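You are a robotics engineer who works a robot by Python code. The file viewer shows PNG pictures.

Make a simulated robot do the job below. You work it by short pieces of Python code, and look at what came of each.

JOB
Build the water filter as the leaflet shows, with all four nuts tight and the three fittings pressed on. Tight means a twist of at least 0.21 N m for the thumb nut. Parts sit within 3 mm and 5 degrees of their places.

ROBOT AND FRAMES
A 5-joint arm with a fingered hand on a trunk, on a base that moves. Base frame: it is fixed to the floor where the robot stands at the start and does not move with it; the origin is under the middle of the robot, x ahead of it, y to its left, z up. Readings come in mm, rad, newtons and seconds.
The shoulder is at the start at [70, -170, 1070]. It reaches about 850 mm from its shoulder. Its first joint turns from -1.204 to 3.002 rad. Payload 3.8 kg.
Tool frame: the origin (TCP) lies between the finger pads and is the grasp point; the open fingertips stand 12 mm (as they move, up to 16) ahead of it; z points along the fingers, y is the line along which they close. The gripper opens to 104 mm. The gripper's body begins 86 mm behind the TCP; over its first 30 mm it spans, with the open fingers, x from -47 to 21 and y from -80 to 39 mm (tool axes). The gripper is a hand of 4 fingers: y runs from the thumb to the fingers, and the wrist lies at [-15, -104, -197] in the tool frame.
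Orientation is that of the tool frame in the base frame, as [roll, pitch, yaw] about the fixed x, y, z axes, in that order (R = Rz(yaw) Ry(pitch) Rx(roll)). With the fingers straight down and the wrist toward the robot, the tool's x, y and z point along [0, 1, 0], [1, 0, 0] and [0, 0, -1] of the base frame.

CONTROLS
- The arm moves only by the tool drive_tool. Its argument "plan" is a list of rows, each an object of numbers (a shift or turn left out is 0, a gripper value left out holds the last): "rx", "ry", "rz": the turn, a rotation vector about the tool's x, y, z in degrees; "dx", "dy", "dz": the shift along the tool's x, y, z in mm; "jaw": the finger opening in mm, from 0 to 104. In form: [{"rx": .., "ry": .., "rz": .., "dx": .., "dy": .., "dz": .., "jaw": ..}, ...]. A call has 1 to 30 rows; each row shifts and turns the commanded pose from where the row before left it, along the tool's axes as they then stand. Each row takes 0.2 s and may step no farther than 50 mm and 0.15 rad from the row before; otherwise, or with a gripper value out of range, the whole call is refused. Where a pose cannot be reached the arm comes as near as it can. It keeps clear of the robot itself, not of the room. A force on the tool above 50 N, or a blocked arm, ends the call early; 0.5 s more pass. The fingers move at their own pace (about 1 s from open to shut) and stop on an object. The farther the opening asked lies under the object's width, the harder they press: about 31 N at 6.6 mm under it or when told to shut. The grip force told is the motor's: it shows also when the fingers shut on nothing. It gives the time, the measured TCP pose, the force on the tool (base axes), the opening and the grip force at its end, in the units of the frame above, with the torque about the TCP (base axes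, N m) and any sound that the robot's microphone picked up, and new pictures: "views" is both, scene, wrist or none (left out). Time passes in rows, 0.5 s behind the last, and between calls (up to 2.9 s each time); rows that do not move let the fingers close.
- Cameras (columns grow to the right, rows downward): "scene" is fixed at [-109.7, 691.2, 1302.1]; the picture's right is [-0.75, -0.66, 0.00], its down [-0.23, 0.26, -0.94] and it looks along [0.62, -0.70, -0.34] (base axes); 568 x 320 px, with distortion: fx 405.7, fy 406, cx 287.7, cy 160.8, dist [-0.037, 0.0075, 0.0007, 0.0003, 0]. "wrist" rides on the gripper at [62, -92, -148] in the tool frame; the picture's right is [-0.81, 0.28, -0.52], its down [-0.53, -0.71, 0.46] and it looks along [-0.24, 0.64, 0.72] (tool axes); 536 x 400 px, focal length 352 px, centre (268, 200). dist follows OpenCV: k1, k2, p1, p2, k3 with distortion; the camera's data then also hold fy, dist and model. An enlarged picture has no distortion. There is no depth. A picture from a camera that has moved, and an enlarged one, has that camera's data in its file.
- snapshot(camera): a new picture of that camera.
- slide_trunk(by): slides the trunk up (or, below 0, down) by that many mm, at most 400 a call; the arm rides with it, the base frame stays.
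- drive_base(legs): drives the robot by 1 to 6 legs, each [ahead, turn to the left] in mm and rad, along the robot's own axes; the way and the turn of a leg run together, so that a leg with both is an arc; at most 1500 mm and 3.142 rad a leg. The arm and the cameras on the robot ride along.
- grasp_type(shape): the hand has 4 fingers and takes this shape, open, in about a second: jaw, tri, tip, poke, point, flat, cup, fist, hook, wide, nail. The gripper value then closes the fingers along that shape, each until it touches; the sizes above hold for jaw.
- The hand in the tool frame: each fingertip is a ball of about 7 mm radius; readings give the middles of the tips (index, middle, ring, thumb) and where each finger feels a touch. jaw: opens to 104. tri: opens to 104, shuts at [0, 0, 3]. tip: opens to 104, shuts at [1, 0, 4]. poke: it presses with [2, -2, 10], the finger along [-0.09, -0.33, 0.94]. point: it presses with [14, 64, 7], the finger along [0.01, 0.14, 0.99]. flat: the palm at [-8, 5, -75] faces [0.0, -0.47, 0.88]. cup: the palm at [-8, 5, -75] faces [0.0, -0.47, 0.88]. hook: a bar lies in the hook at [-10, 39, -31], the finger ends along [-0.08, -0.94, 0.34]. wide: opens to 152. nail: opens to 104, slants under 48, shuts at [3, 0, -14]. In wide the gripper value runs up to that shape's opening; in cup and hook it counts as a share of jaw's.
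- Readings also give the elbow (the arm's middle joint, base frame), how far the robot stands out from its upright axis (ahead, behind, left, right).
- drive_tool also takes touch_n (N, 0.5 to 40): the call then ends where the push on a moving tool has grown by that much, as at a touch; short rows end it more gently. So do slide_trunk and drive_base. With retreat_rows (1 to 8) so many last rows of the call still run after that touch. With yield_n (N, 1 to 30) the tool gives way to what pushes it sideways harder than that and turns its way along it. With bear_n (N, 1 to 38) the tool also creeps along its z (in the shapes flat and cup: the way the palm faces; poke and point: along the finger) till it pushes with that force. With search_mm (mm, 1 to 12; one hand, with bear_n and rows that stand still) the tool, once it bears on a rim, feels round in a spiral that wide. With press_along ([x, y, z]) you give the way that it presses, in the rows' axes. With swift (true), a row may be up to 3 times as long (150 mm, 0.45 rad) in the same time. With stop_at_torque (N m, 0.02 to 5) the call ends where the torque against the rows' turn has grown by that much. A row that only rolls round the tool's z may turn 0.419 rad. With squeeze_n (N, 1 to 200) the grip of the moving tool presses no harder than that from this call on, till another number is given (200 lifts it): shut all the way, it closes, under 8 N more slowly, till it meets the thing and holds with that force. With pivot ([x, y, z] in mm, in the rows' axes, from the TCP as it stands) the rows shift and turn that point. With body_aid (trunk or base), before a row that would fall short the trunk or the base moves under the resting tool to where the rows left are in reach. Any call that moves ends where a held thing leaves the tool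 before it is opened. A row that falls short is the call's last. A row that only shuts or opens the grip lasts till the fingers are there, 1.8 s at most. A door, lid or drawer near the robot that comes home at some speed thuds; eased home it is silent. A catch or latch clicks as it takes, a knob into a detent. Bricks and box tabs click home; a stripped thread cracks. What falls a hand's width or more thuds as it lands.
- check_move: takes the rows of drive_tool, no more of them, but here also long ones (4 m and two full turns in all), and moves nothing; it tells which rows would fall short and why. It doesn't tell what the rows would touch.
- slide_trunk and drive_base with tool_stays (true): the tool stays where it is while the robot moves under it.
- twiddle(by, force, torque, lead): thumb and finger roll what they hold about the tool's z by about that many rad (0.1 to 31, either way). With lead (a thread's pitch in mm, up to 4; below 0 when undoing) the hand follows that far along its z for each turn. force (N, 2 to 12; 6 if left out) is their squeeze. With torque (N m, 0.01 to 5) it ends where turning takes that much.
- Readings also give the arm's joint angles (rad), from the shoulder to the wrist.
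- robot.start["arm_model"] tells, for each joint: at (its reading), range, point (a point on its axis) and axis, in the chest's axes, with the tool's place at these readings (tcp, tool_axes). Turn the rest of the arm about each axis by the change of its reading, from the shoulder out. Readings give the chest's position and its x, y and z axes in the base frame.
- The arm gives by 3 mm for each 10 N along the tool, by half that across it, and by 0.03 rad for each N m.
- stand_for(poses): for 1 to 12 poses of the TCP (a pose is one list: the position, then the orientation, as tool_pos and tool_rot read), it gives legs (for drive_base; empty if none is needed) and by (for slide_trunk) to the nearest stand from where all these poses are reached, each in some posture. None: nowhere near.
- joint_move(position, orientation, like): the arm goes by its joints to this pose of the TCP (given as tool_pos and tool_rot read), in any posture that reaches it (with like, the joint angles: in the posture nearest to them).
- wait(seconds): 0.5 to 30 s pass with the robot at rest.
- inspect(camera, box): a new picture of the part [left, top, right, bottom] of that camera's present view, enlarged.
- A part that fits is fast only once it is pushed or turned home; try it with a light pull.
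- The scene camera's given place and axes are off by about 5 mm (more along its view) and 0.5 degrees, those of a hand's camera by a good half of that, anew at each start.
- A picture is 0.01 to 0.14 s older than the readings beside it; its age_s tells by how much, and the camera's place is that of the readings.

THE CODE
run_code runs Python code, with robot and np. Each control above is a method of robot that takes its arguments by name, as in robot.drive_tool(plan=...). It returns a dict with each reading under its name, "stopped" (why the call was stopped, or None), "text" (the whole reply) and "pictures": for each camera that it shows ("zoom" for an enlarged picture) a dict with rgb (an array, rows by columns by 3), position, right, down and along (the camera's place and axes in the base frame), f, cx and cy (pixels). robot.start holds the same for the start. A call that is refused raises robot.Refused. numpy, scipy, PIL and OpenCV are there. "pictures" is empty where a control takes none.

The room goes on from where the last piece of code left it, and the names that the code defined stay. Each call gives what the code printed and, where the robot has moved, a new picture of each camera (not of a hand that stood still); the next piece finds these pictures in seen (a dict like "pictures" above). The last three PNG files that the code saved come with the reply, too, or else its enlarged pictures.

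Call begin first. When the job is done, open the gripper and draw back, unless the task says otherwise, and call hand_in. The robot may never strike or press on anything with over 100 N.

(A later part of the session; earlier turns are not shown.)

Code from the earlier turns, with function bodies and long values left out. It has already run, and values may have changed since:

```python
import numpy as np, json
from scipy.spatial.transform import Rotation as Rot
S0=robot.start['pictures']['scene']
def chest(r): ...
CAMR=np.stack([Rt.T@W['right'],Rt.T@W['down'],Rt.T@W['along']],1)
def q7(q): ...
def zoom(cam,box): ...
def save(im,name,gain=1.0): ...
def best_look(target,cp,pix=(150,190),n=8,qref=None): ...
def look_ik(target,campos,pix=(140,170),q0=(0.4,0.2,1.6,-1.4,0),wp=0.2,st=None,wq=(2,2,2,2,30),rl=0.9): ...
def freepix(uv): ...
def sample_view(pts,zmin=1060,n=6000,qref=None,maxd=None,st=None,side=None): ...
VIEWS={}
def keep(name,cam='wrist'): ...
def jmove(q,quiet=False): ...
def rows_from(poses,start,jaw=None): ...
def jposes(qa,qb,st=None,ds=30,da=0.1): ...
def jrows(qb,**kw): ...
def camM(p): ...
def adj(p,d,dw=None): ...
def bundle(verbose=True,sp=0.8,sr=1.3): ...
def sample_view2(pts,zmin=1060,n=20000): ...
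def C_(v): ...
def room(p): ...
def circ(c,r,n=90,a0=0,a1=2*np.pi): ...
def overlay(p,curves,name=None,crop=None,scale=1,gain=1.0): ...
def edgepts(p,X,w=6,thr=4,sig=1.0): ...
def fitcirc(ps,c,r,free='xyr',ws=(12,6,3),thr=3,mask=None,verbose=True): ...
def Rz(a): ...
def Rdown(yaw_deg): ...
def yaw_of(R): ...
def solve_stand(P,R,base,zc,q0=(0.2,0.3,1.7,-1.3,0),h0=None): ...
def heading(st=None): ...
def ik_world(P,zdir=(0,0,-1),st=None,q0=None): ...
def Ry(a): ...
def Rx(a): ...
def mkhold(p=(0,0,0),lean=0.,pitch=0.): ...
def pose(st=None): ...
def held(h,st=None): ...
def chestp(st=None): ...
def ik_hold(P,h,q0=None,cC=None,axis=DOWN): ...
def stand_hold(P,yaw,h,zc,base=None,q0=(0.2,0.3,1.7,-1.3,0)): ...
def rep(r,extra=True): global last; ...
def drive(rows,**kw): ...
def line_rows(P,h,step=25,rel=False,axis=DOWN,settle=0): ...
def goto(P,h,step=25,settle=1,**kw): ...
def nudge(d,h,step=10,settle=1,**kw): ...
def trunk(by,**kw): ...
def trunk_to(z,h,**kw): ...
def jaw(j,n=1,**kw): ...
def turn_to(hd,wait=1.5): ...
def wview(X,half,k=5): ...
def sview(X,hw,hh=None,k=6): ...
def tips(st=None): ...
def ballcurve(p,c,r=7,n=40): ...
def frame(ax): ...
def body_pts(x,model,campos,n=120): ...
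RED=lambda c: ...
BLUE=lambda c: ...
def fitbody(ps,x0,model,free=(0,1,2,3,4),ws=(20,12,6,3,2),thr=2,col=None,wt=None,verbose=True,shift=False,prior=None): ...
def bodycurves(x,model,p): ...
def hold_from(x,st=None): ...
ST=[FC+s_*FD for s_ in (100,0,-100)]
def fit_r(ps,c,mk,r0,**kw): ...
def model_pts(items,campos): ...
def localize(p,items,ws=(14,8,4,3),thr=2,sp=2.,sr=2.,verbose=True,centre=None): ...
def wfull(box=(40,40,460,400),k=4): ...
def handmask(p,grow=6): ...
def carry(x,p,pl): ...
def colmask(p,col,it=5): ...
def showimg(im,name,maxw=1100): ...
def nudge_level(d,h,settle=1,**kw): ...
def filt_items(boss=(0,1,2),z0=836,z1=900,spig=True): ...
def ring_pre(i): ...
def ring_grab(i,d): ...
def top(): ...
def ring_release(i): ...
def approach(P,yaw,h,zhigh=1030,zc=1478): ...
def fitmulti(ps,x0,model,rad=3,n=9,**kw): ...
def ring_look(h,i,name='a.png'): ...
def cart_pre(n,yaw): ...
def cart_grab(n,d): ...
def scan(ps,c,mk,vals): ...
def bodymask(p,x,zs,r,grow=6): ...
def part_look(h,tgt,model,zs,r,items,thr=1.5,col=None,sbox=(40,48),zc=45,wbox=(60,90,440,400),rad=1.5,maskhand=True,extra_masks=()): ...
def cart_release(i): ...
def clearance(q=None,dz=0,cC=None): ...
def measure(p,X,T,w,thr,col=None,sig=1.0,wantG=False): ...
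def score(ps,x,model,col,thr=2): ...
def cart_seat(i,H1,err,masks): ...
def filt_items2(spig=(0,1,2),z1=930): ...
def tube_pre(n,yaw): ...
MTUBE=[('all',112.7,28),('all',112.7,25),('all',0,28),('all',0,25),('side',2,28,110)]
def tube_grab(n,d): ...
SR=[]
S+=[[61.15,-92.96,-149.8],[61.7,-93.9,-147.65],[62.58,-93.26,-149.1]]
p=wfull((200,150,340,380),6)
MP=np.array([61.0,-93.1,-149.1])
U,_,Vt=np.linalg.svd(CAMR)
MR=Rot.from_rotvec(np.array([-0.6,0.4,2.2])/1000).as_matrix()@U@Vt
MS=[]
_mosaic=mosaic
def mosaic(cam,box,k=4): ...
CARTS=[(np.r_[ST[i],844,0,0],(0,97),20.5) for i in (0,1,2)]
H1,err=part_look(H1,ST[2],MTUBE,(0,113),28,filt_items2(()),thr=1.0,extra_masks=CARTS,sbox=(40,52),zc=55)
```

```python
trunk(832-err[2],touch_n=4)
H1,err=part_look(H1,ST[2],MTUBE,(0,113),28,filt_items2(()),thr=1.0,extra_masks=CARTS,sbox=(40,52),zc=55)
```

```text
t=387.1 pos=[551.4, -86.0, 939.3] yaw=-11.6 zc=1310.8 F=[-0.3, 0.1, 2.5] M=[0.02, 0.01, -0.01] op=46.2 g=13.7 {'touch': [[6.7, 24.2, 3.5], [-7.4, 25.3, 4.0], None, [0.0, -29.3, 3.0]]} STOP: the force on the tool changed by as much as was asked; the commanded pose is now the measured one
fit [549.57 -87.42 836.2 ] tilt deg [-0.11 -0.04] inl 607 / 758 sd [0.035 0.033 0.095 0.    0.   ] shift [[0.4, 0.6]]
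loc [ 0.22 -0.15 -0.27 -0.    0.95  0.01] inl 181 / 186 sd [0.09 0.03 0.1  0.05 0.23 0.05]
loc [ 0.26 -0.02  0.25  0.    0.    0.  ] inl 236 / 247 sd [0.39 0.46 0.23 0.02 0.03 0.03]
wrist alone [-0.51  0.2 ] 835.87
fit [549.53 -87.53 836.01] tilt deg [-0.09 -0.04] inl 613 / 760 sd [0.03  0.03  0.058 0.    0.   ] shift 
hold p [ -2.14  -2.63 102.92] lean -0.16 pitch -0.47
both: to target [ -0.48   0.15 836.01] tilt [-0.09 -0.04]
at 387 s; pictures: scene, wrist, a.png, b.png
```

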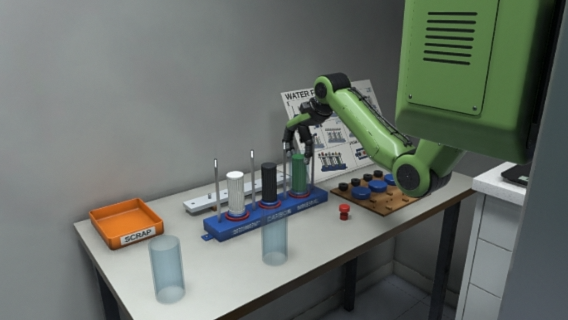

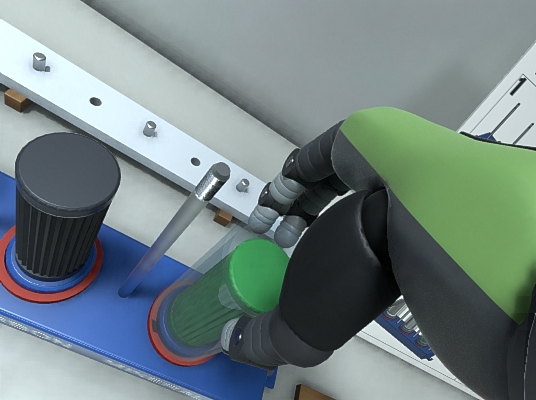

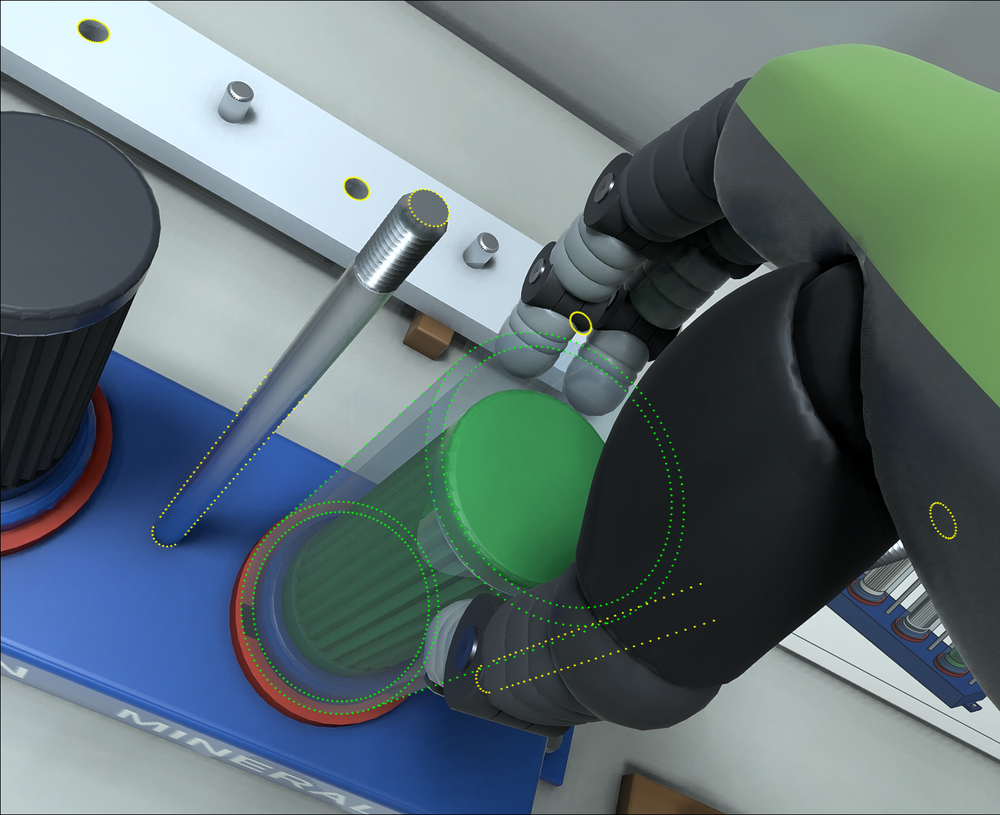

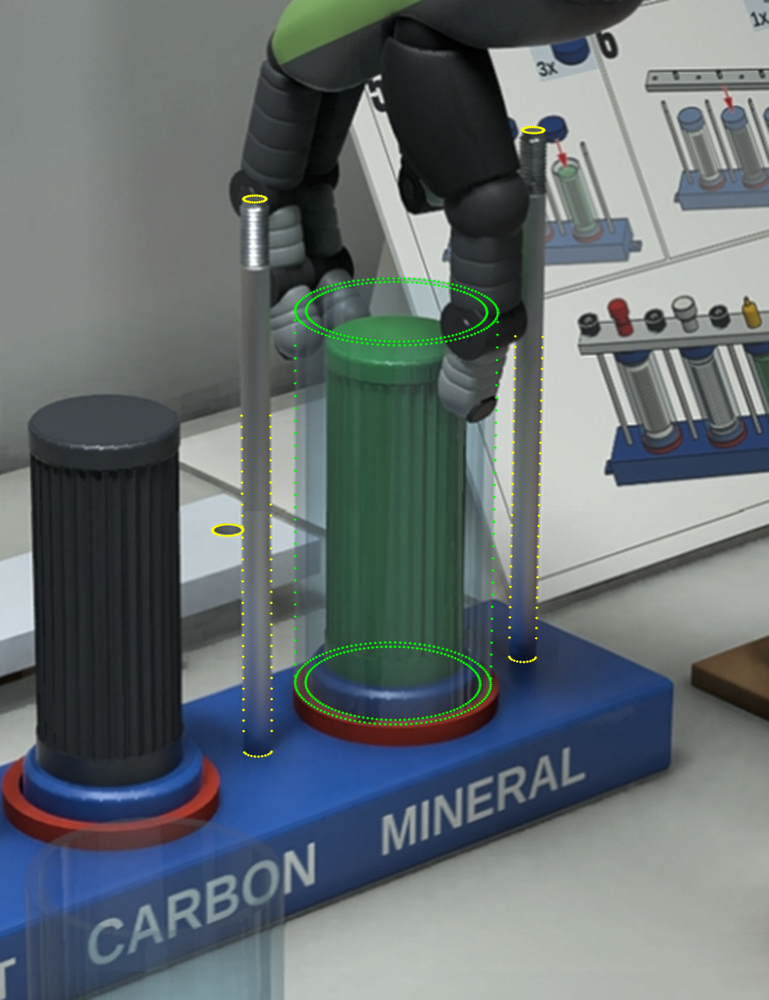

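```python
def tube_release(i):
    jaw(72,n=2)
    trunk(45,touch_n=5)
    p=wview([*ST[i],905],125,4); p['mask']=handmask(p); s=sview([*ST[i],890],30,45)
    x=fitmulti([p,s],[*ST[i],836],MTUBE,rad=1.5,n=5,thr=1.0,shift=True); print('off',ST[i]-x[:2])
    overlay(s,[],'c.png',scale=1.5,gain=1.1)
    return x
x=tube_release(2)
if abs(x[2]-836)<2.5 and np.abs(x[3:]).max()<0.02:
    d=tube_pre('tube2',24)
    if np.hypot(*d[:2])<4: H1=tube_grab('tube2',d)
```

```text
t=388.6 pos=[551.3, -86.0, 938.8] yaw=-11.6 zc=1310.7 F=[-0.3, -0.2, 0.1] M=[0.0, -0.03, 0.0] op=73.2 g=0.1 {'mean force': [-0.01, 0.09, 0.37]} 
t=391.9 pos=[552.6, -86.4, 983.2] yaw=-11.6 zc=1354.2 F=[0.3, 0.1, 1.1] M=[-0.01, 0.03, -0.01] op=73.1 g=0.1  
fit [550.58 -87.39 835.53] tilt deg [ 0.09 -0.1 ] inl 665 / 811 sd [0.039 0.043 0.142 0.    0.   ] shift [[2.4, 0.1]]
off [-1.537  0.014]
t=393.9 pos=[550.6, -87.5, 1106.2] yaw=-11.6 zc=1481.5 F=[-0.3, 0.1, -0.3] M=[0.04, 0.01, 0.01] op=73.1 g=0.1  
heading 13.2 [-0.105 -0.154  2.387 -1.651 -0.255] 0.0
t=397.2 pos=[606.6, 138.0, 1108.1] yaw=10.4 zc=1481.4 F=[0.3, -0.4, -1.5] M=[0.04, 0.0, 0.02] op=73.1 g=0.0 {'mean force': [0.12, 0.24, -0.05]} 
  base [2.5, 167.3, 0.229] heading 13.2
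t=400.0 pos=[412.2, 149.6, 1104.7] yaw=23.7 zc=1481.4 F=[0.8, -0.4, -0.5] M=[0.0, 0.02, 0.0] op=73.1 g=0.1  
t=400.3 pos=[412.1, 149.8, 1104.7] yaw=23.7 zc=1481.4 F=[0.0, -0.1, 0.0] M=[-0.01, 0.04, 0.02] op=73.1 g=0.0 {'mean force': [0.41, -0.16, -0.02]} 
t=402.9 pos=[410.6, 149.1, 938.0] yaw=23.6 zc=1314.8 F=[1.1, 0.1, -0.1] M=[0.0, 0.02, 0.02] op=73.1 g=0.1  
fit [414.37 149.73 801.09] tilt deg [0. 0.] inl 478 / 503 sd [0.037 0.015 0.067] shift 
d [  2.934   0.147 -34.408]
t=403.9 pos=[415.1, 148.7, 937.7] yaw=23.6 zc=1314.8 F=[-0.8, 0.4, -0.5] M=[0.02, 0.0, 0.03] op=73.1 g=0.0  
t=406.5 pos=[415.6, 150.0, 902.3] yaw=23.4 zc=1280.5 F=[0.1, 0.0, 0.4] M=[0.01, -0.01, -0.03] op=73.1 g=0.1  
fit [415.39 150.73 799.7 ] tilt deg [0. 0.] inl 284 / 290 sd [0.054 0.016 0.12 ] shift 
d [-1.04   0.473 -0.103]
t=407.9 pos=[415.4, 150.0, 901.9] yaw=23.4 zc=1280.6 F=[-0.4, -0.5, 0.6] M=[-0.03, -0.01, -0.03] op=50.0 g=5.0 {'mean force': [-0.08, 0.05, 0.07], 'touch': [[7.7, 25.3, 4.7], [-7.6, 26.6, 4.6], None, [-1.1, -27.9, 3.2]]} 
t=408.7 pos=[415.4, 150.0, 901.9] yaw=23.4 zc=1280.6 F=[0.2, 0.8, -0.7] M=[-0.04, -0.01, 0.04] op=48.0 g=13.3 {'mean force': [0.24, -0.17, -0.11], 'touch': [[7.3, 26.1, 4.5], [-8.0, 25.0, 3.4], None, [0.3, -27.8, 3.7]]} 
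t=409.8 pos=[414.9, 149.2, 942.0] yaw=23.6 zc=1318.7 F=[-0.1, 0.8, -0.4] M=[-0.03, 0.02, 0.01] op=48.0 g=13.7 {'touch': [[6.6, 25.9, 4.3], [-8.1, 25.8, 4.4], None, [-0.4, -29.0, 3.2]]} 
code53:11: RuntimeWarning: invalid value encountered in arccos
  d=campos-c; d-=ax*(d@ax); D=np.linalg.norm(d); d/=D; al=np.arccos(r/D); w=np.cross(ax,d)
fit [413.88 149.31 839.69] tilt deg [ 0.03 -0.14] inl 735 / 794 sd [0.053 0.023 0.131 0.    0.   ] shift [[0.1, 0.0]]
hold p [  0.41  -0.73 102.32] lean 0.08 pitch 0.12
at 410 s; pictures: scene, wrist, c.png, a.png, b.png
```

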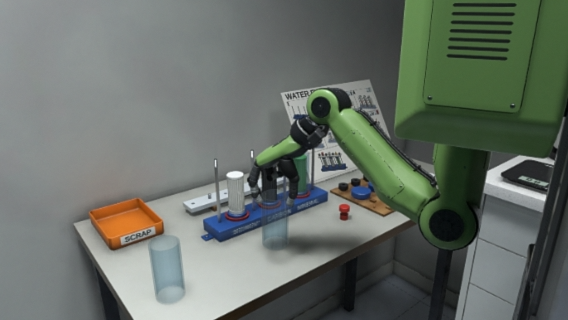

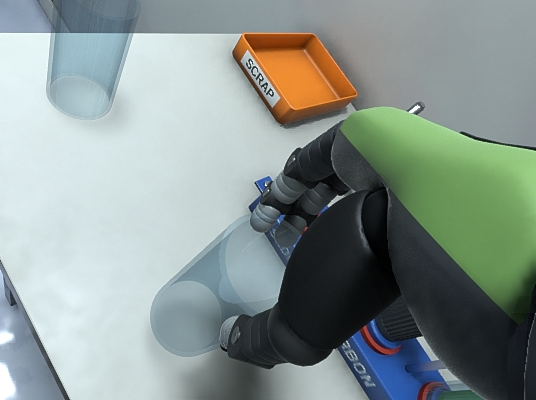

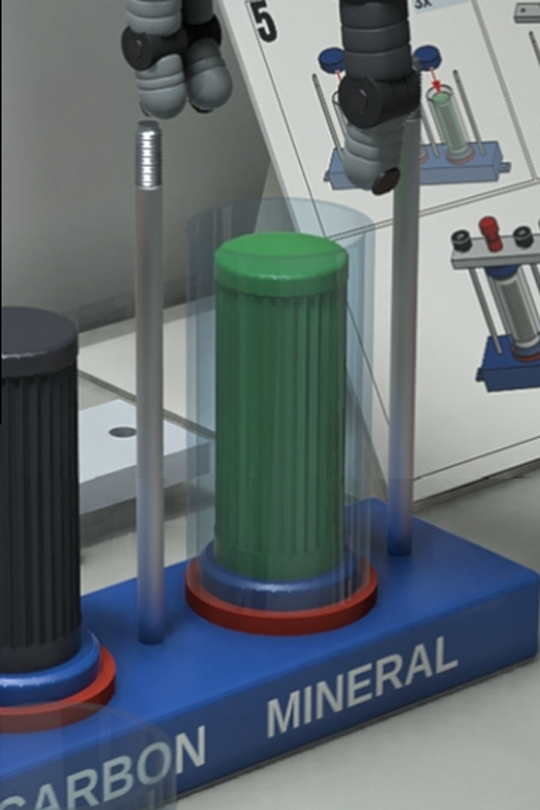

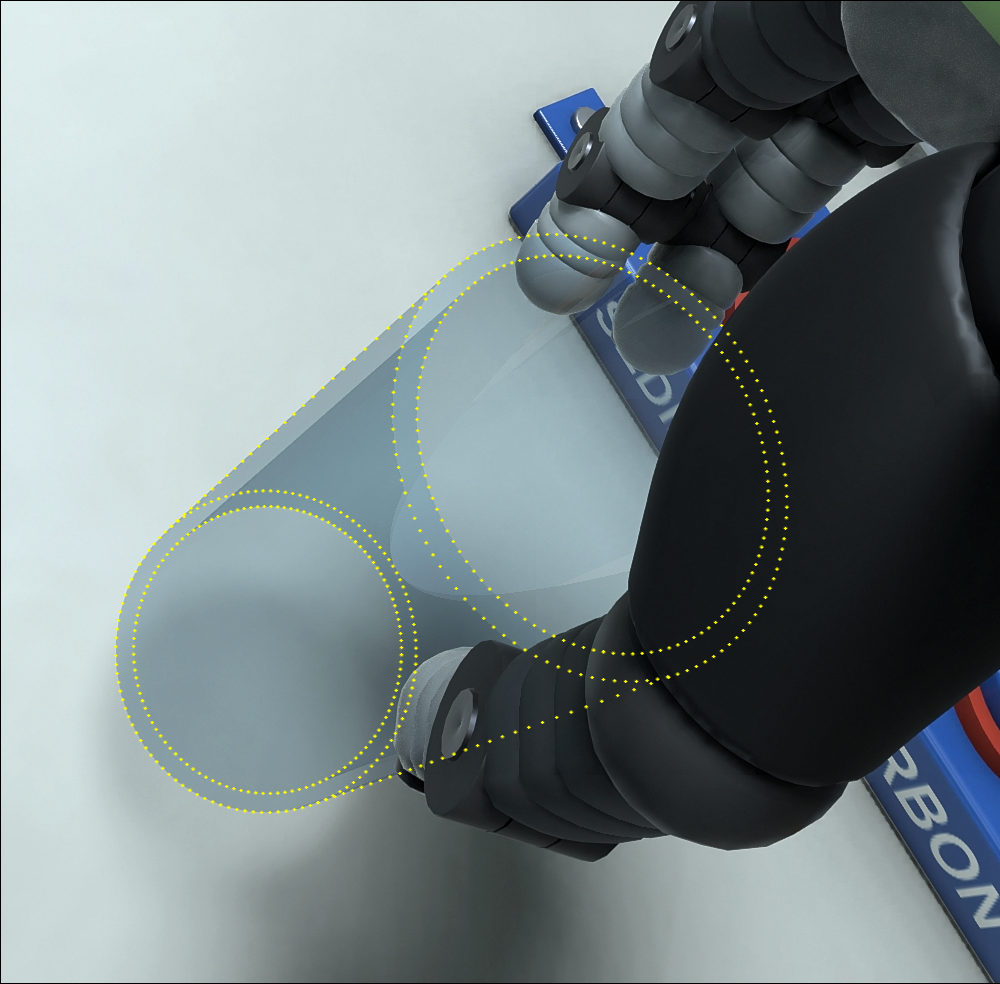

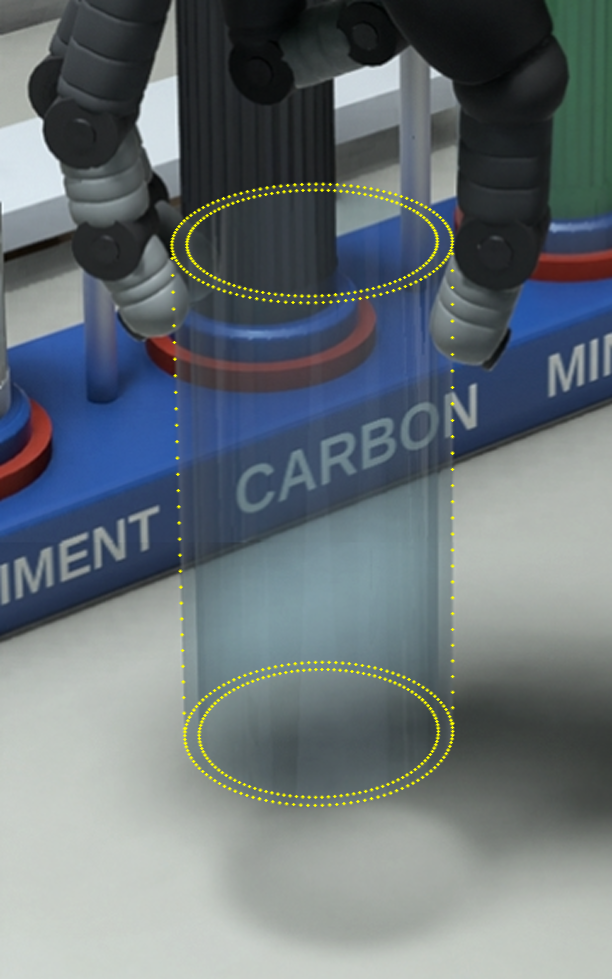

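```python
def tube_place(i,H1,yaw):
    approach(ST[i],yaw,H1,zhigh=1002)
    trunk_to(955,H1,touch_n=3)
    look=lambda H,**k: part_look(H,ST[i],MTUBE,(0,113),28,filt_items2(()),thr=1.0,extra_masks=CARTS,**k)
    H1,err=look(H1,sbox=(40,75),zc=10)
    assert np.hypot(*err[:2])<5
    if np.hypot(*err[:2])>0.8: nudge([err[0],err[1],0],H1)
    r=trunk(851-err[2],touch_n=3)
    assert not r['stopped']
    for k in range(4):
        H1,err=look(H1,sbox=(40,52),zc=55)
        if np.hypot(*err[:2])<0.7: break
        assert np.hypot(*err[:2])<4
        nudge([err[0]*.85,err[1]*.85,0],H1)
    trunk(832-err[2],touch_n=4)
    H1,err=look(H1,sbox=(40,52),zc=55)
    return H1,err
H1,err=tube_place(1,H1,-9)
```

```text
t=412.3 pos=[417.1, 149.9, 1100.5] yaw=23.6 zc=1477.1 F=[-0.1, 0.1, -1.2] M=[0.01, 0.0, 0.0] op=46.3 g=14.2 {'touch': [[8.4, 25.0, 3.8], [-7.7, 25.7, 4.5], None, [-1.4, -28.9, 3.6]]} 
heading 8.4 [ 0.251  0.194  1.938 -1.575  0.314] 0.0
t=414.6 pos=[413.2, 115.1, 1101.3] yaw=18.8 zc=1479.4 F=[0.0, -0.8, -1.7] M=[-0.01, 0.02, 0.01] op=47.0 g=13.8 {'mean force': [0.18, 0.03, -0.75], 'touch': [[6.4, 26.1, 4.0], [-7.7, 25.9, 4.0], None, [1.1, -28.3, 2.7]]} 
  base [1.3, 167.0, 0.148] heading 8.4
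t=416.8 pos=[563.6, 9.7, 1105.4] yaw=-9.0 zc=1479.4 F=[0.4, -0.3, -0.8] M=[0.02, -0.02, 0.01] op=46.7 g=13.6 {'touch': [[7.2, 26.2, 5.2], [-8.4, 25.1, 3.7], None, [0.1, -28.5, 2.7]]} 
t=420.3 pos=[563.7, 10.1, 1057.9] yaw=-9.0 zc=1430.4 F=[0.0, -1.0, -0.6] M=[0.01, 0.0, 0.01] op=47.0 g=14.2 {'touch': [[6.5, 26.6, 4.6], [-8.2, 26.6, 4.5], None, [-0.4, -29.5, 3.3]]} 
fit [562.93  11.3  955.46] tilt deg [-0.07 -0.63] inl 705 / 847 sd [0.034 0.031 0.088 0.    0.   ] shift [[1.0, 1.5]]
loc [-0.73 -0.71 -0.87  0.    0.   -0.01] inl 225 / 233 sd [0.05 0.04 0.09 0.05 0.05 0.05]
loc [ 0.19 -0.08  0.19  0.    0.    0.  ] inl 253 / 278 sd [0.4  0.4  0.23 0.03 0.03 0.02]
wrist alone [2.42 0.81] 954.6
fit [562.11  10.65 954.85] tilt deg [-0.1  -0.63] inl 757 / 855 sd [0.026 0.025 0.041 0.    0.   ] shift 
hold p [  1.62  -1.1  102.18] lean 0.92 pitch -0.03
both: to target [  2.5    0.75 954.85] tilt [-0.1  -0.63]
t=420.9 pos=[565.3, 10.2, 1056.9] yaw=-8.9 zc=1430.6 F=[0.0, -0.3, -0.3] M=[0.02, 0.03, 0.03] op=47.0 g=13.8 {'touch': [[7.0, 25.5, 3.7], [-7.6, 25.3, 3.8], None, [-0.2, -29.3, 2.9]]} 
t=427.9 pos=[565.1, 10.2, 953.6] yaw=-8.9 zc=1327.2 F=[0.6, 0.8, -1.0] M=[0.01, 0.0, 0.02] op=47.0 g=14.3 {'touch': [[6.9, 25.2, 3.7], [-8.2, 25.7, 4.3], None, [0.3, -28.7, 3.6]]} 
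fit [564.31  11.36 851.37] tilt deg [-0.12 -0.59] inl 705 / 805 sd [0.036 0.033 0.09  0.    0.   ] shift [[-0.5, -0.6]]
loc [ 0.7  -0.47  0.2   2.22  0.02 -1.87] inl 176 / 190 sd [0.07 0.08 0.1  0.41 0.06 0.32]
loc [ 0.26 -0.18  0.12  0.    0.   -0.  ] inl 241 / 262 sd [0.41 0.41 0.23 0.03 0.03 0.03]
wrist alone [-0.26  0.1 ] 851.4
fit [564.81  11.33 851.62] tilt deg [-0.14 -0.7 ] inl 692 / 807 sd [0.03  0.03  0.049 0.    0.   ] shift 
hold p [  1.56  -1.08 102.01] lean 0.87 pitch 0.02
both: to target [ -0.2    0.07 851.62] tilt [-0.14 -0.7 ]
t=429.9 pos=[565.5, 9.9, 938.1] yaw=-8.9 zc=1310.7 F=[0.2, 0.2, -0.5] M=[0.0, -0.03, -0.01] op=47.2 g=13.9 {'touch': [[6.9, 26.0, 4.0], [-7.8, 26.6, 4.1], None, [0.7, -28.1, 3.3]]} STOP: the force on the tool changed by as much as was asked; the commanded pose is now the measured one
fit [564.84  10.88 836.08] tilt deg [-0.1  -0.39] inl 594 / 774 sd [0.035 0.032 0.088 0.    0.   ] shift [[-0.8, -0.6]]
loc [ 0.68 -0.2   0.08  2.02  0.03 -2.26] inl 173 / 186 sd [0.08 0.07 0.09 0.36 0.13 0.33]
loc [ 0.35 -0.28  0.07  0.    0.   -0.  ] inl 242 / 262 sd [0.42 0.42 0.24 0.03 0.03 0.03]
wrist alone [-0.73  0.39] 836.01
fit [565.28  11.07 836.25] tilt deg [-0.13 -0.5 ] inl 620 / 760 sd [0.031 0.03  0.061 0.    0.   ] shift 
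hold p [  1.42  -0.94 101.77] lean 0.69 pitch 0.04
both: to target [ -0.67   0.34 836.25] tilt [-0.13 -0.5 ]
at 430 s; pictures: scene, wrist, a.png, b.png
```

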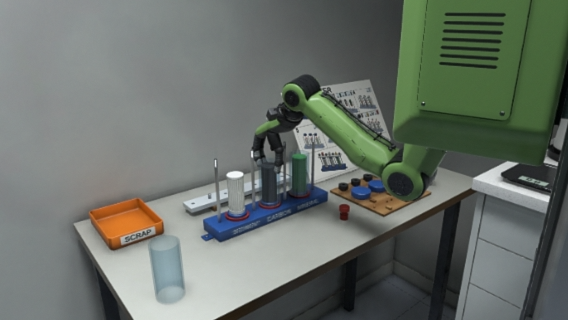

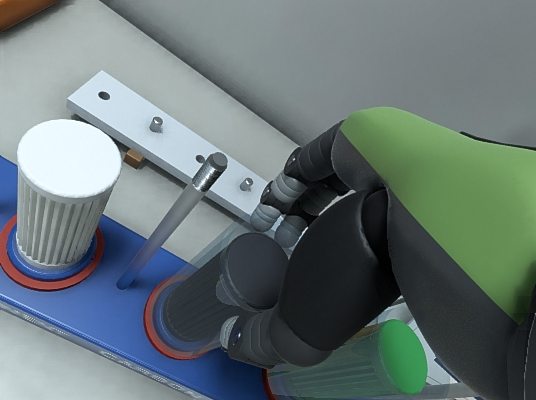

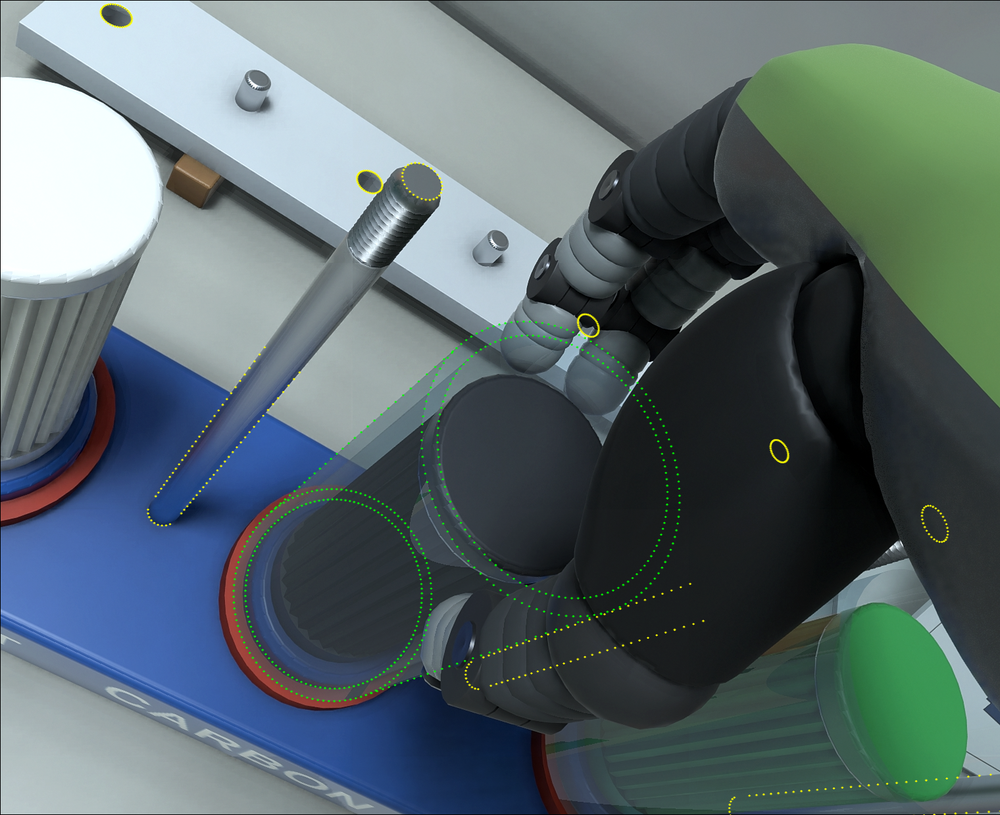

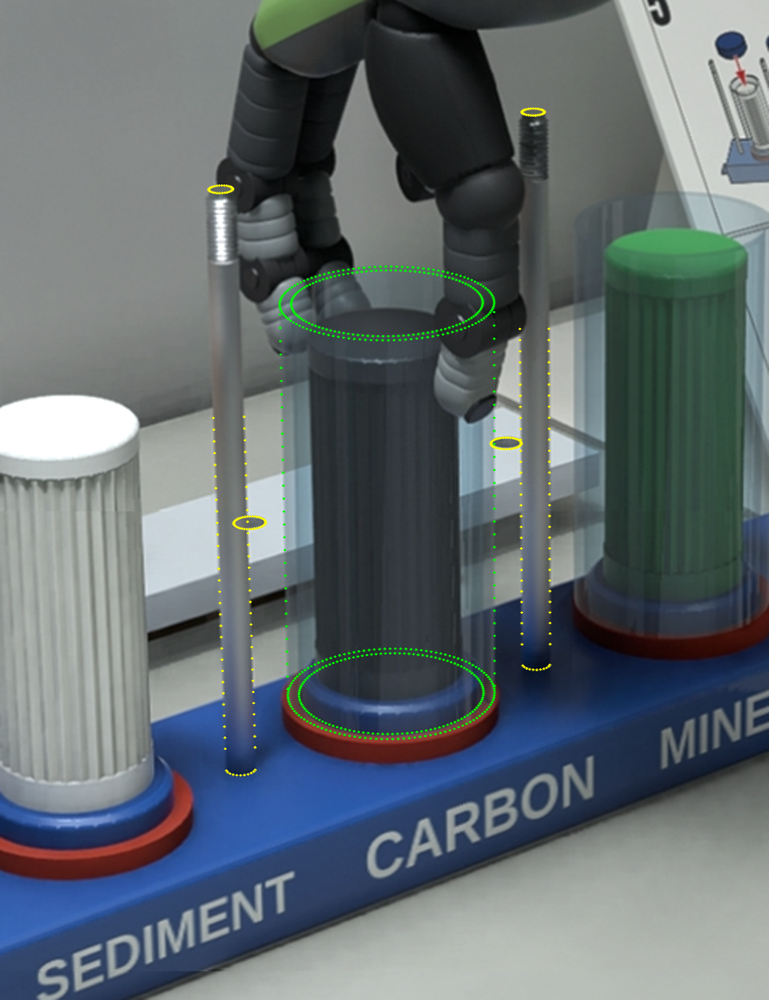

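```python
x=tube_release(1)
if abs(x[2]-836)<2.5 and np.abs(x[3:]).max()<0.02:
    d=tube_pre('tube1',37)
    print(clearance(dz=-36))
    if np.hypot(*d[:2])<4: H1=tube_grab('tube1',d)
```

```text
t=431.2 pos=[565.8, 9.4, 937.9] yaw=-9.0 zc=1310.7 F=[-0.1, 0.2, 0.1] M=[0.0, 0.01, 0.0] op=71.2 g=0.2 {'mean force': [-0.03, 0.31, 0.45]} 
t=434.5 pos=[566.6, 9.1, 982.9] yaw=-9.0 zc=1352.5 F=[-0.9, -0.1, -0.6] M=[-0.01, -0.02, 0.03] op=71.5 g=0.0  
fit [565.84  10.11 836.46] tilt deg [0.09 0.03] inl 638 / 761 sd [0.043 0.041 0.134 0.    0.   ] shift [[-0.3, 2.2]]
off [-1.224  1.295]
t=436.6 pos=[566.6, 9.3, 1108.7] yaw=-9.0 zc=1480.7 F=[0.3, 0.1, 0.7] M=[0.0, 0.01, -0.01] op=71.5 g=0.0  
heading 43.7 [ 0.12   0.081  2.136 -1.615  0.134] 0.0
t=440.4 pos=[553.1, 366.3, 1108.6] yaw=26.5 zc=1480.7 F=[-0.5, 0.1, 0.5] M=[-0.04, 0.0, 0.0] op=71.5 g=0.0 {'mean force': [-0.03, 0.18, -0.06]} 
  base [-0.5, 165.5, 0.761] heading 43.8
t=441.6 pos=[479.0, 368.9, 1103.0] yaw=36.9 zc=1480.8 F=[-0.8, -0.4, -0.6] M=[-0.01, 0.02, 0.01] op=71.5 g=0.0  
t=441.8 pos=[478.7, 369.2, 1103.1] yaw=36.9 zc=1480.7 F=[-0.3, 0.3, -0.4] M=[-0.02, 0.0, -0.03] op=71.5 g=0.1 {'mean force': [0.04, -0.1, -0.01]} 
t=444.4 pos=[480.6, 368.4, 938.7] yaw=36.8 zc=1316.4 F=[0.0, -1.6, -0.1] M=[0.02, 0.03, 0.01] op=71.5 g=0.1  
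fit [480.67 368.92 800.49] tilt deg [0. 0.] inl 414 / 523 sd [0.042 0.016 0.066] shift 
d [ -0.761   0.404 -35.713]
[(106, 'table', 'elbow'), (108, 'tube1', 'flange'), (184, 'rod1', 'flange'), (243, 'rod2', 'forearm')]
t=447.4 pos=[479.3, 370.4, 901.8] yaw=37.0 zc=1279.5 F=[-0.8, -0.4, -0.2] M=[0.01, -0.03, 0.03] op=71.5 g=0.0  
fit [479.85 370.4  800.52] tilt deg [0. 0.] inl 244 / 278 sd [0.067 0.024 0.151] shift 
d [-0.236 -0.212  1.217]
t=448.7 pos=[479.6, 370.3, 901.5] yaw=37.0 zc=1279.4 F=[-0.5, 0.0, -0.4] M=[-0.03, 0.0, -0.03] op=50.3 g=4.7 {'mean force': [0.18, 0.13, -0.01], 'touch': [[8.1, 27.5, 4.7], [-7.6, 26.6, 4.6], None, [0.5, -28.0, 3.1]]} 
t=449.4 pos=[479.5, 370.3, 901.5] yaw=37.0 zc=1279.5 F=[0.5, -0.2, 1.3] M=[0.0, -0.01, 0.02] op=47.9 g=13.8 {'mean force': [0.12, 0.1, 0.06], 'touch': [[7.8, 26.6, 4.4], [-7.5, 26.8, 3.2], None, [1.4, -28.0, 2.9]]} 
t=450.6 pos=[480.5, 369.0, 941.1] yaw=36.9 zc=1319.9 F=[0.1, -0.1, -0.2] M=[0.01, -0.01, 0.02] op=47.6 g=13.6 {'touch': [[8.0, 27.1, 3.9], [-7.6, 26.6, 4.0], None, [1.4, -25.9, 2.6]]} 
fit [480.62 368.33 839.44] tilt deg [0.03 0.48] inl 744 / 779 sd [0.052 0.025 0.131 0.    0.   ] shift [[2.3, 1.5]]
hold p [ -0.41  -0.04 101.66] lean -0.25 pitch -0.16
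at 451 s; pictures: scene, wrist, c.png, a.png, b.png
```

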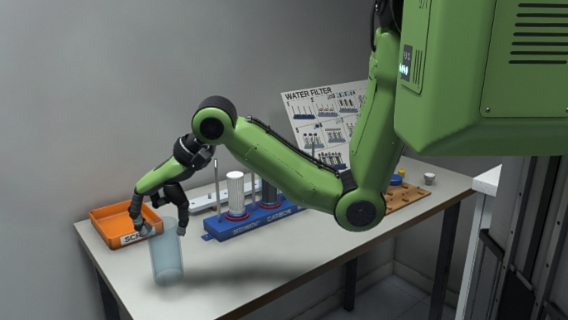

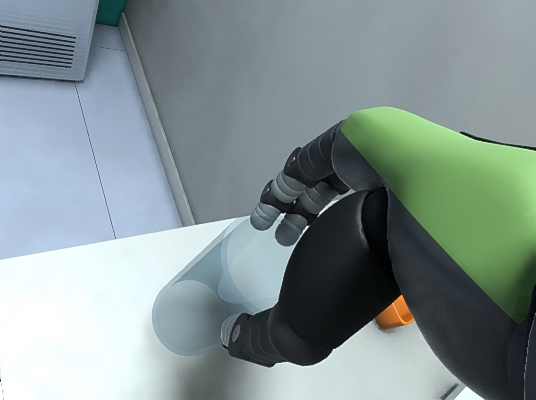

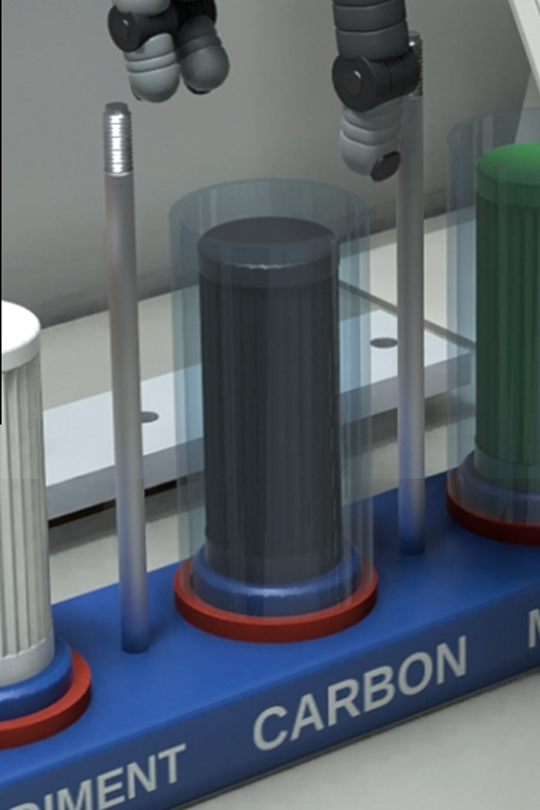

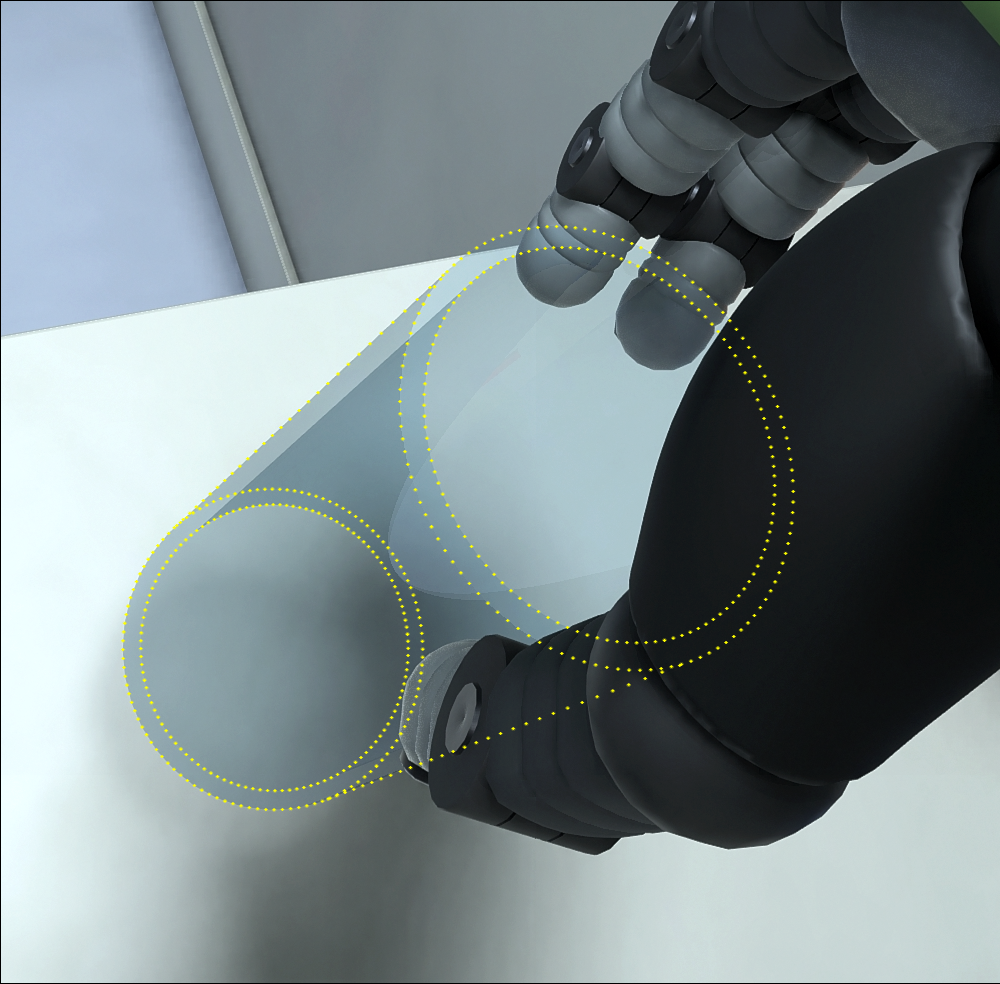

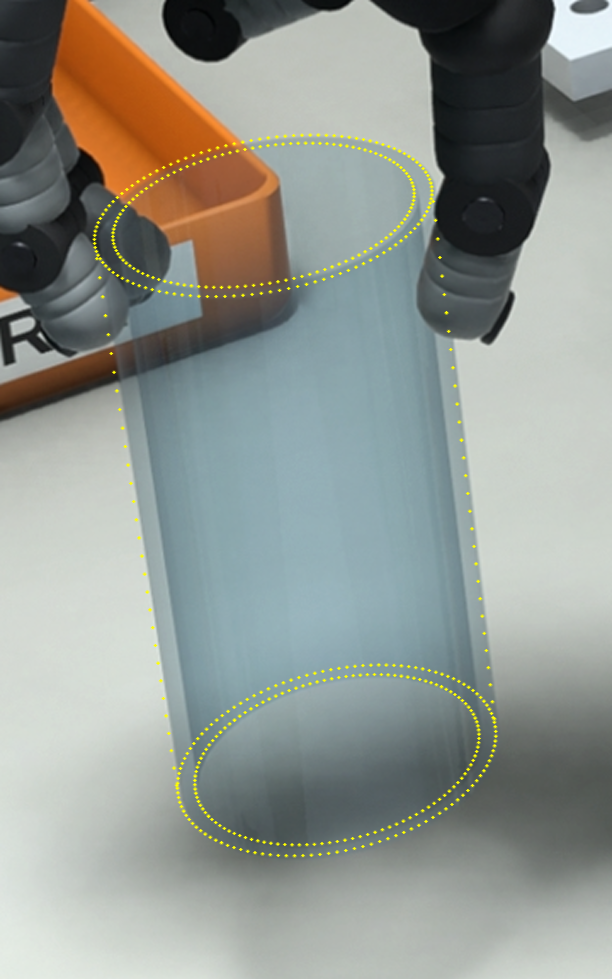

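```python
H1,err=tube_place(0,H1,-7)
```

```text
t=453.0 pos=[480.7, 369.6, 1099.2] yaw=36.9 zc=1477.7 F=[-0.4, -0.5, -1.1] M=[0.02, -0.02, 0.02] op=47.6 g=13.6 {'touch': [[8.2, 26.6, 4.2], [-8.0, 26.9, 3.5], None, [1.4, -27.4, 2.6]]} 
heading 24.4 [ 0.172  0.343  2.007 -1.625  0.588] 0.0
t=456.2 pos=[521.2, 197.2, 1100.4] yaw=17.3 zc=1476.4 F=[0.2, 1.1, -0.7] M=[-0.01, 0.02, 0.0] op=47.8 g=13.8 {'mean force': [0.08, 0.1, -0.6], 'touch': [[8.4, 26.8, 4.3], [-8.5, 26.8, 3.6], None, [1.1, -26.8, 2.9]]} 
  base [0.3, 166.7, 0.422] heading 24.3
t=457.8 pos=[577.0, 110.2, 1103.3] yaw=-6.3 zc=1476.4 F=[-0.4, -0.2, -0.6] M=[-0.01, 0.01, 0.0] op=47.8 g=14.2 {'touch': [[8.4, 28.0, 3.8], [-9.1, 27.2, 3.4], None, [1.2, -27.3, 3.4]]} 
t=461.4 pos=[576.7, 110.5, 1056.6] yaw=-6.3 zc=1431.3 F=[0.6, -0.2, -1.0] M=[0.04, 0.01, 0.0] op=47.8 g=13.7 {'touch': [[8.2, 27.2, 4.2], [-7.7, 27.0, 3.9], None, [1.5, -26.8, 3.7]]} 
fit [577.06 110.67 954.86] tilt deg [ 0.02 -0.08] inl 777 / 876 sd [0.036 0.029 0.088 0.    0.   ] shift [[0.3, -0.0]]
loc [ 0.65 -0.69 -0.53 -0.01  0.   -0.  ] inl 174 / 177 sd [0.06 0.04 0.13 0.05 0.05 0.05]
loc [-0.1   0.04  0.24  0.    0.    0.  ] inl 264 / 276 sd [0.4  0.33 0.23 0.03 0.03 0.02]
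wrist alone [2.48 0.2 ] 954.33
fit [577.59 110.05 954.66] tilt deg [-0.02 -0.07] inl 787 / 885 sd [0.028 0.026 0.04  0.    0.   ] shift 
hold p [ -0.34  -0.15 101.41] lean -0.27 pitch -0.2
both: to target [  2.59   0.13 954.66] tilt [-0.02 -0.07]
t=462.0 pos=[580.8, 108.9, 1056.8] yaw=-6.3 zc=1431.3 F=[0.7, 0.2, -1.0] M=[0.0, 0.03, 0.0] op=47.8 g=14.3 {'touch': [[8.5, 27.2, 3.5], [-8.4, 27.1, 4.2], None, [1.4, -26.9, 3.0]]} 
t=468.9 pos=[580.4, 109.2, 953.9] yaw=-6.3 zc=1329.2 F=[0.1, -1.2, 0.0] M=[0.04, 0.01, -0.03] op=46.9 g=13.9 {'touch': [[7.8, 26.9, 4.5], [-8.1, 26.7, 5.1], None, [0.6, -28.3, 2.7]]} 
fit [581.11 109.13 851.41] tilt deg [ 0.08 -0.48] inl 558 / 760 sd [0.053 0.048 0.124 0.    0.   ] shift [[0.1, 0.6]]
loc [ 0.02  0.06 -1.5  -0.    0.   -0.  ] inl 135 / 152 sd [0.08 0.03 0.1  0.05 0.05 0.05]
loc [-0.38  0.22  0.46 -0.    0.    0.  ] inl 233 / 251 sd [0.42 0.35 0.23 0.02 0.02 0.02]
wrist alone [-0.95  0.99] 849.9
fit [581.07 109.24 850.15] tilt deg [ 0.04 -0.46] inl 537 / 743 sd [0.04  0.039 0.061 0.    0.   ] shift 
hold p [ -0.46   0.29 102.25] lean 0.17 pitch -0.29
both: to target [ -0.89   0.94 850.15] tilt [ 0.04 -0.46]
t=469.4 pos=[579.2, 110.6, 952.2] yaw=-6.3 zc=1329.2 F=[-0.1, 0.2, -1.4] M=[-0.02, 0.06, 0.02] op=46.9 g=14.3 {'touch': [[7.4, 26.8, 3.6], [-7.9, 26.8, 4.9], None, [1.6, -28.6, 3.4]]} 
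fit [579.56 109.37 851.66] tilt deg [-0.29  0.35] inl 534 / 747 sd [0.055 0.049 0.127 0.    0.   ] shift [[-0.5, -0.3]]
loc [ 0.44 -1.02  0.34  2.34 -0.01 -0.  ] inl 138 / 150 sd [0.07 0.08 0.09 0.41 0.05 0.05]
loc [-0.31  0.17  0.4   0.    0.    0.  ] inl 235 / 252 sd [0.41 0.34 0.23 0.02 0.02 0.02]
wrist alone [0.18 1.25] 851.83
fit [580.03 108.91 851.7 ] tilt deg [-0.27  0.22] inl 507 / 739 sd [0.042 0.041 0.058 0.    0.   ] shift 
hold p [ -1.5    0.17 100.67] lean -0.49 pitch 0.1
both: to target [  0.15   1.27 851.7 ] tilt [-0.27  0.22]
t=470.1 pos=[579.3, 112.0, 952.7] yaw=-6.3 zc=1329.2 F=[0.7, 0.0, -1.4] M=[-0.04, 0.0, -0.02] op=46.9 g=14.3 {'touch': [[7.3, 27.3, 3.6], [-7.4, 27.2, 5.4], None, [2.2, -27.7, 2.7]]} 
fit [579.43 111.05 853.03] tilt deg [-0.36  0.65] inl 541 / 724 sd [0.052 0.047 0.113 0.    0.   ] shift [[-0.1, 0.6]]
loc [ 0.1  -0.57 -0.12  0.01  0.01 -0.  ] inl 136 / 141 sd [0.07 0.03 0.1  0.05 0.05 0.05]
loc [-0.33  0.17  0.4  -0.    0.   -0.  ] inl 225 / 240 sd [0.42 0.35 0.23 0.02 0.02 0.02]
wrist alone [ 0.65 -0.3 ] 852.91
fit [579.58 110.42 852.82] tilt deg [-0.36  0.66] inl 530 / 721 sd [0.04  0.039 0.058 0.    0.   ] shift 
hold p [-1.78  0.03 99.75] lean -1.08 pitch 0.28
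both: to target [  0.6   -0.24 852.82] tilt [-0.36  0.66]
t=471.5 pos=[580.1, 110.1, 945.2] yaw=-6.2 zc=1319.0 F=[0.7, -0.3, -0.8] M=[0.01, 0.01, 0.02] op=46.7 g=13.7 {'touch': [[8.3, 26.5, 4.5], [-6.6, 25.7, 3.2], None, [1.8, -27.7, 3.4]]} STOP: the force on the tool changed by as much as was asked; the commanded pose is now the measured one
fit [580.05 108.68 846.03] tilt deg [-0.44  1.05] inl 492 / 705 sd [0.064 0.055 0.124 0.    0.   ] shift [[-0.8, -0.7]]
loc [ 0.48  0.91  0.58  0.01 -0.01 -0.01] inl 134 / 152 sd [0.07 0.03 0.09 0.06 0.05 0.05]
loc [-0.27  0.15  0.41 -0.   -0.    0.  ] inl 234 / 251 sd [0.42 0.35 0.23 0.03 0.02 0.02]
wrist alone [-0.36  0.59] 846.61
fit [580.51 109.59 846.71] tilt deg [-0.45  1.06] inl 527 / 728 sd [0.048 0.045 0.065 0.    0.   ] shift 
hold p [-2.21 -0.38 99.05] lean -1.47 pitch 0.3
both: to target [ -0.33   0.6  846.71] tilt [-0.45  1.06]
at 472 s; pictures: scene, wrist, a.png, b.png
```

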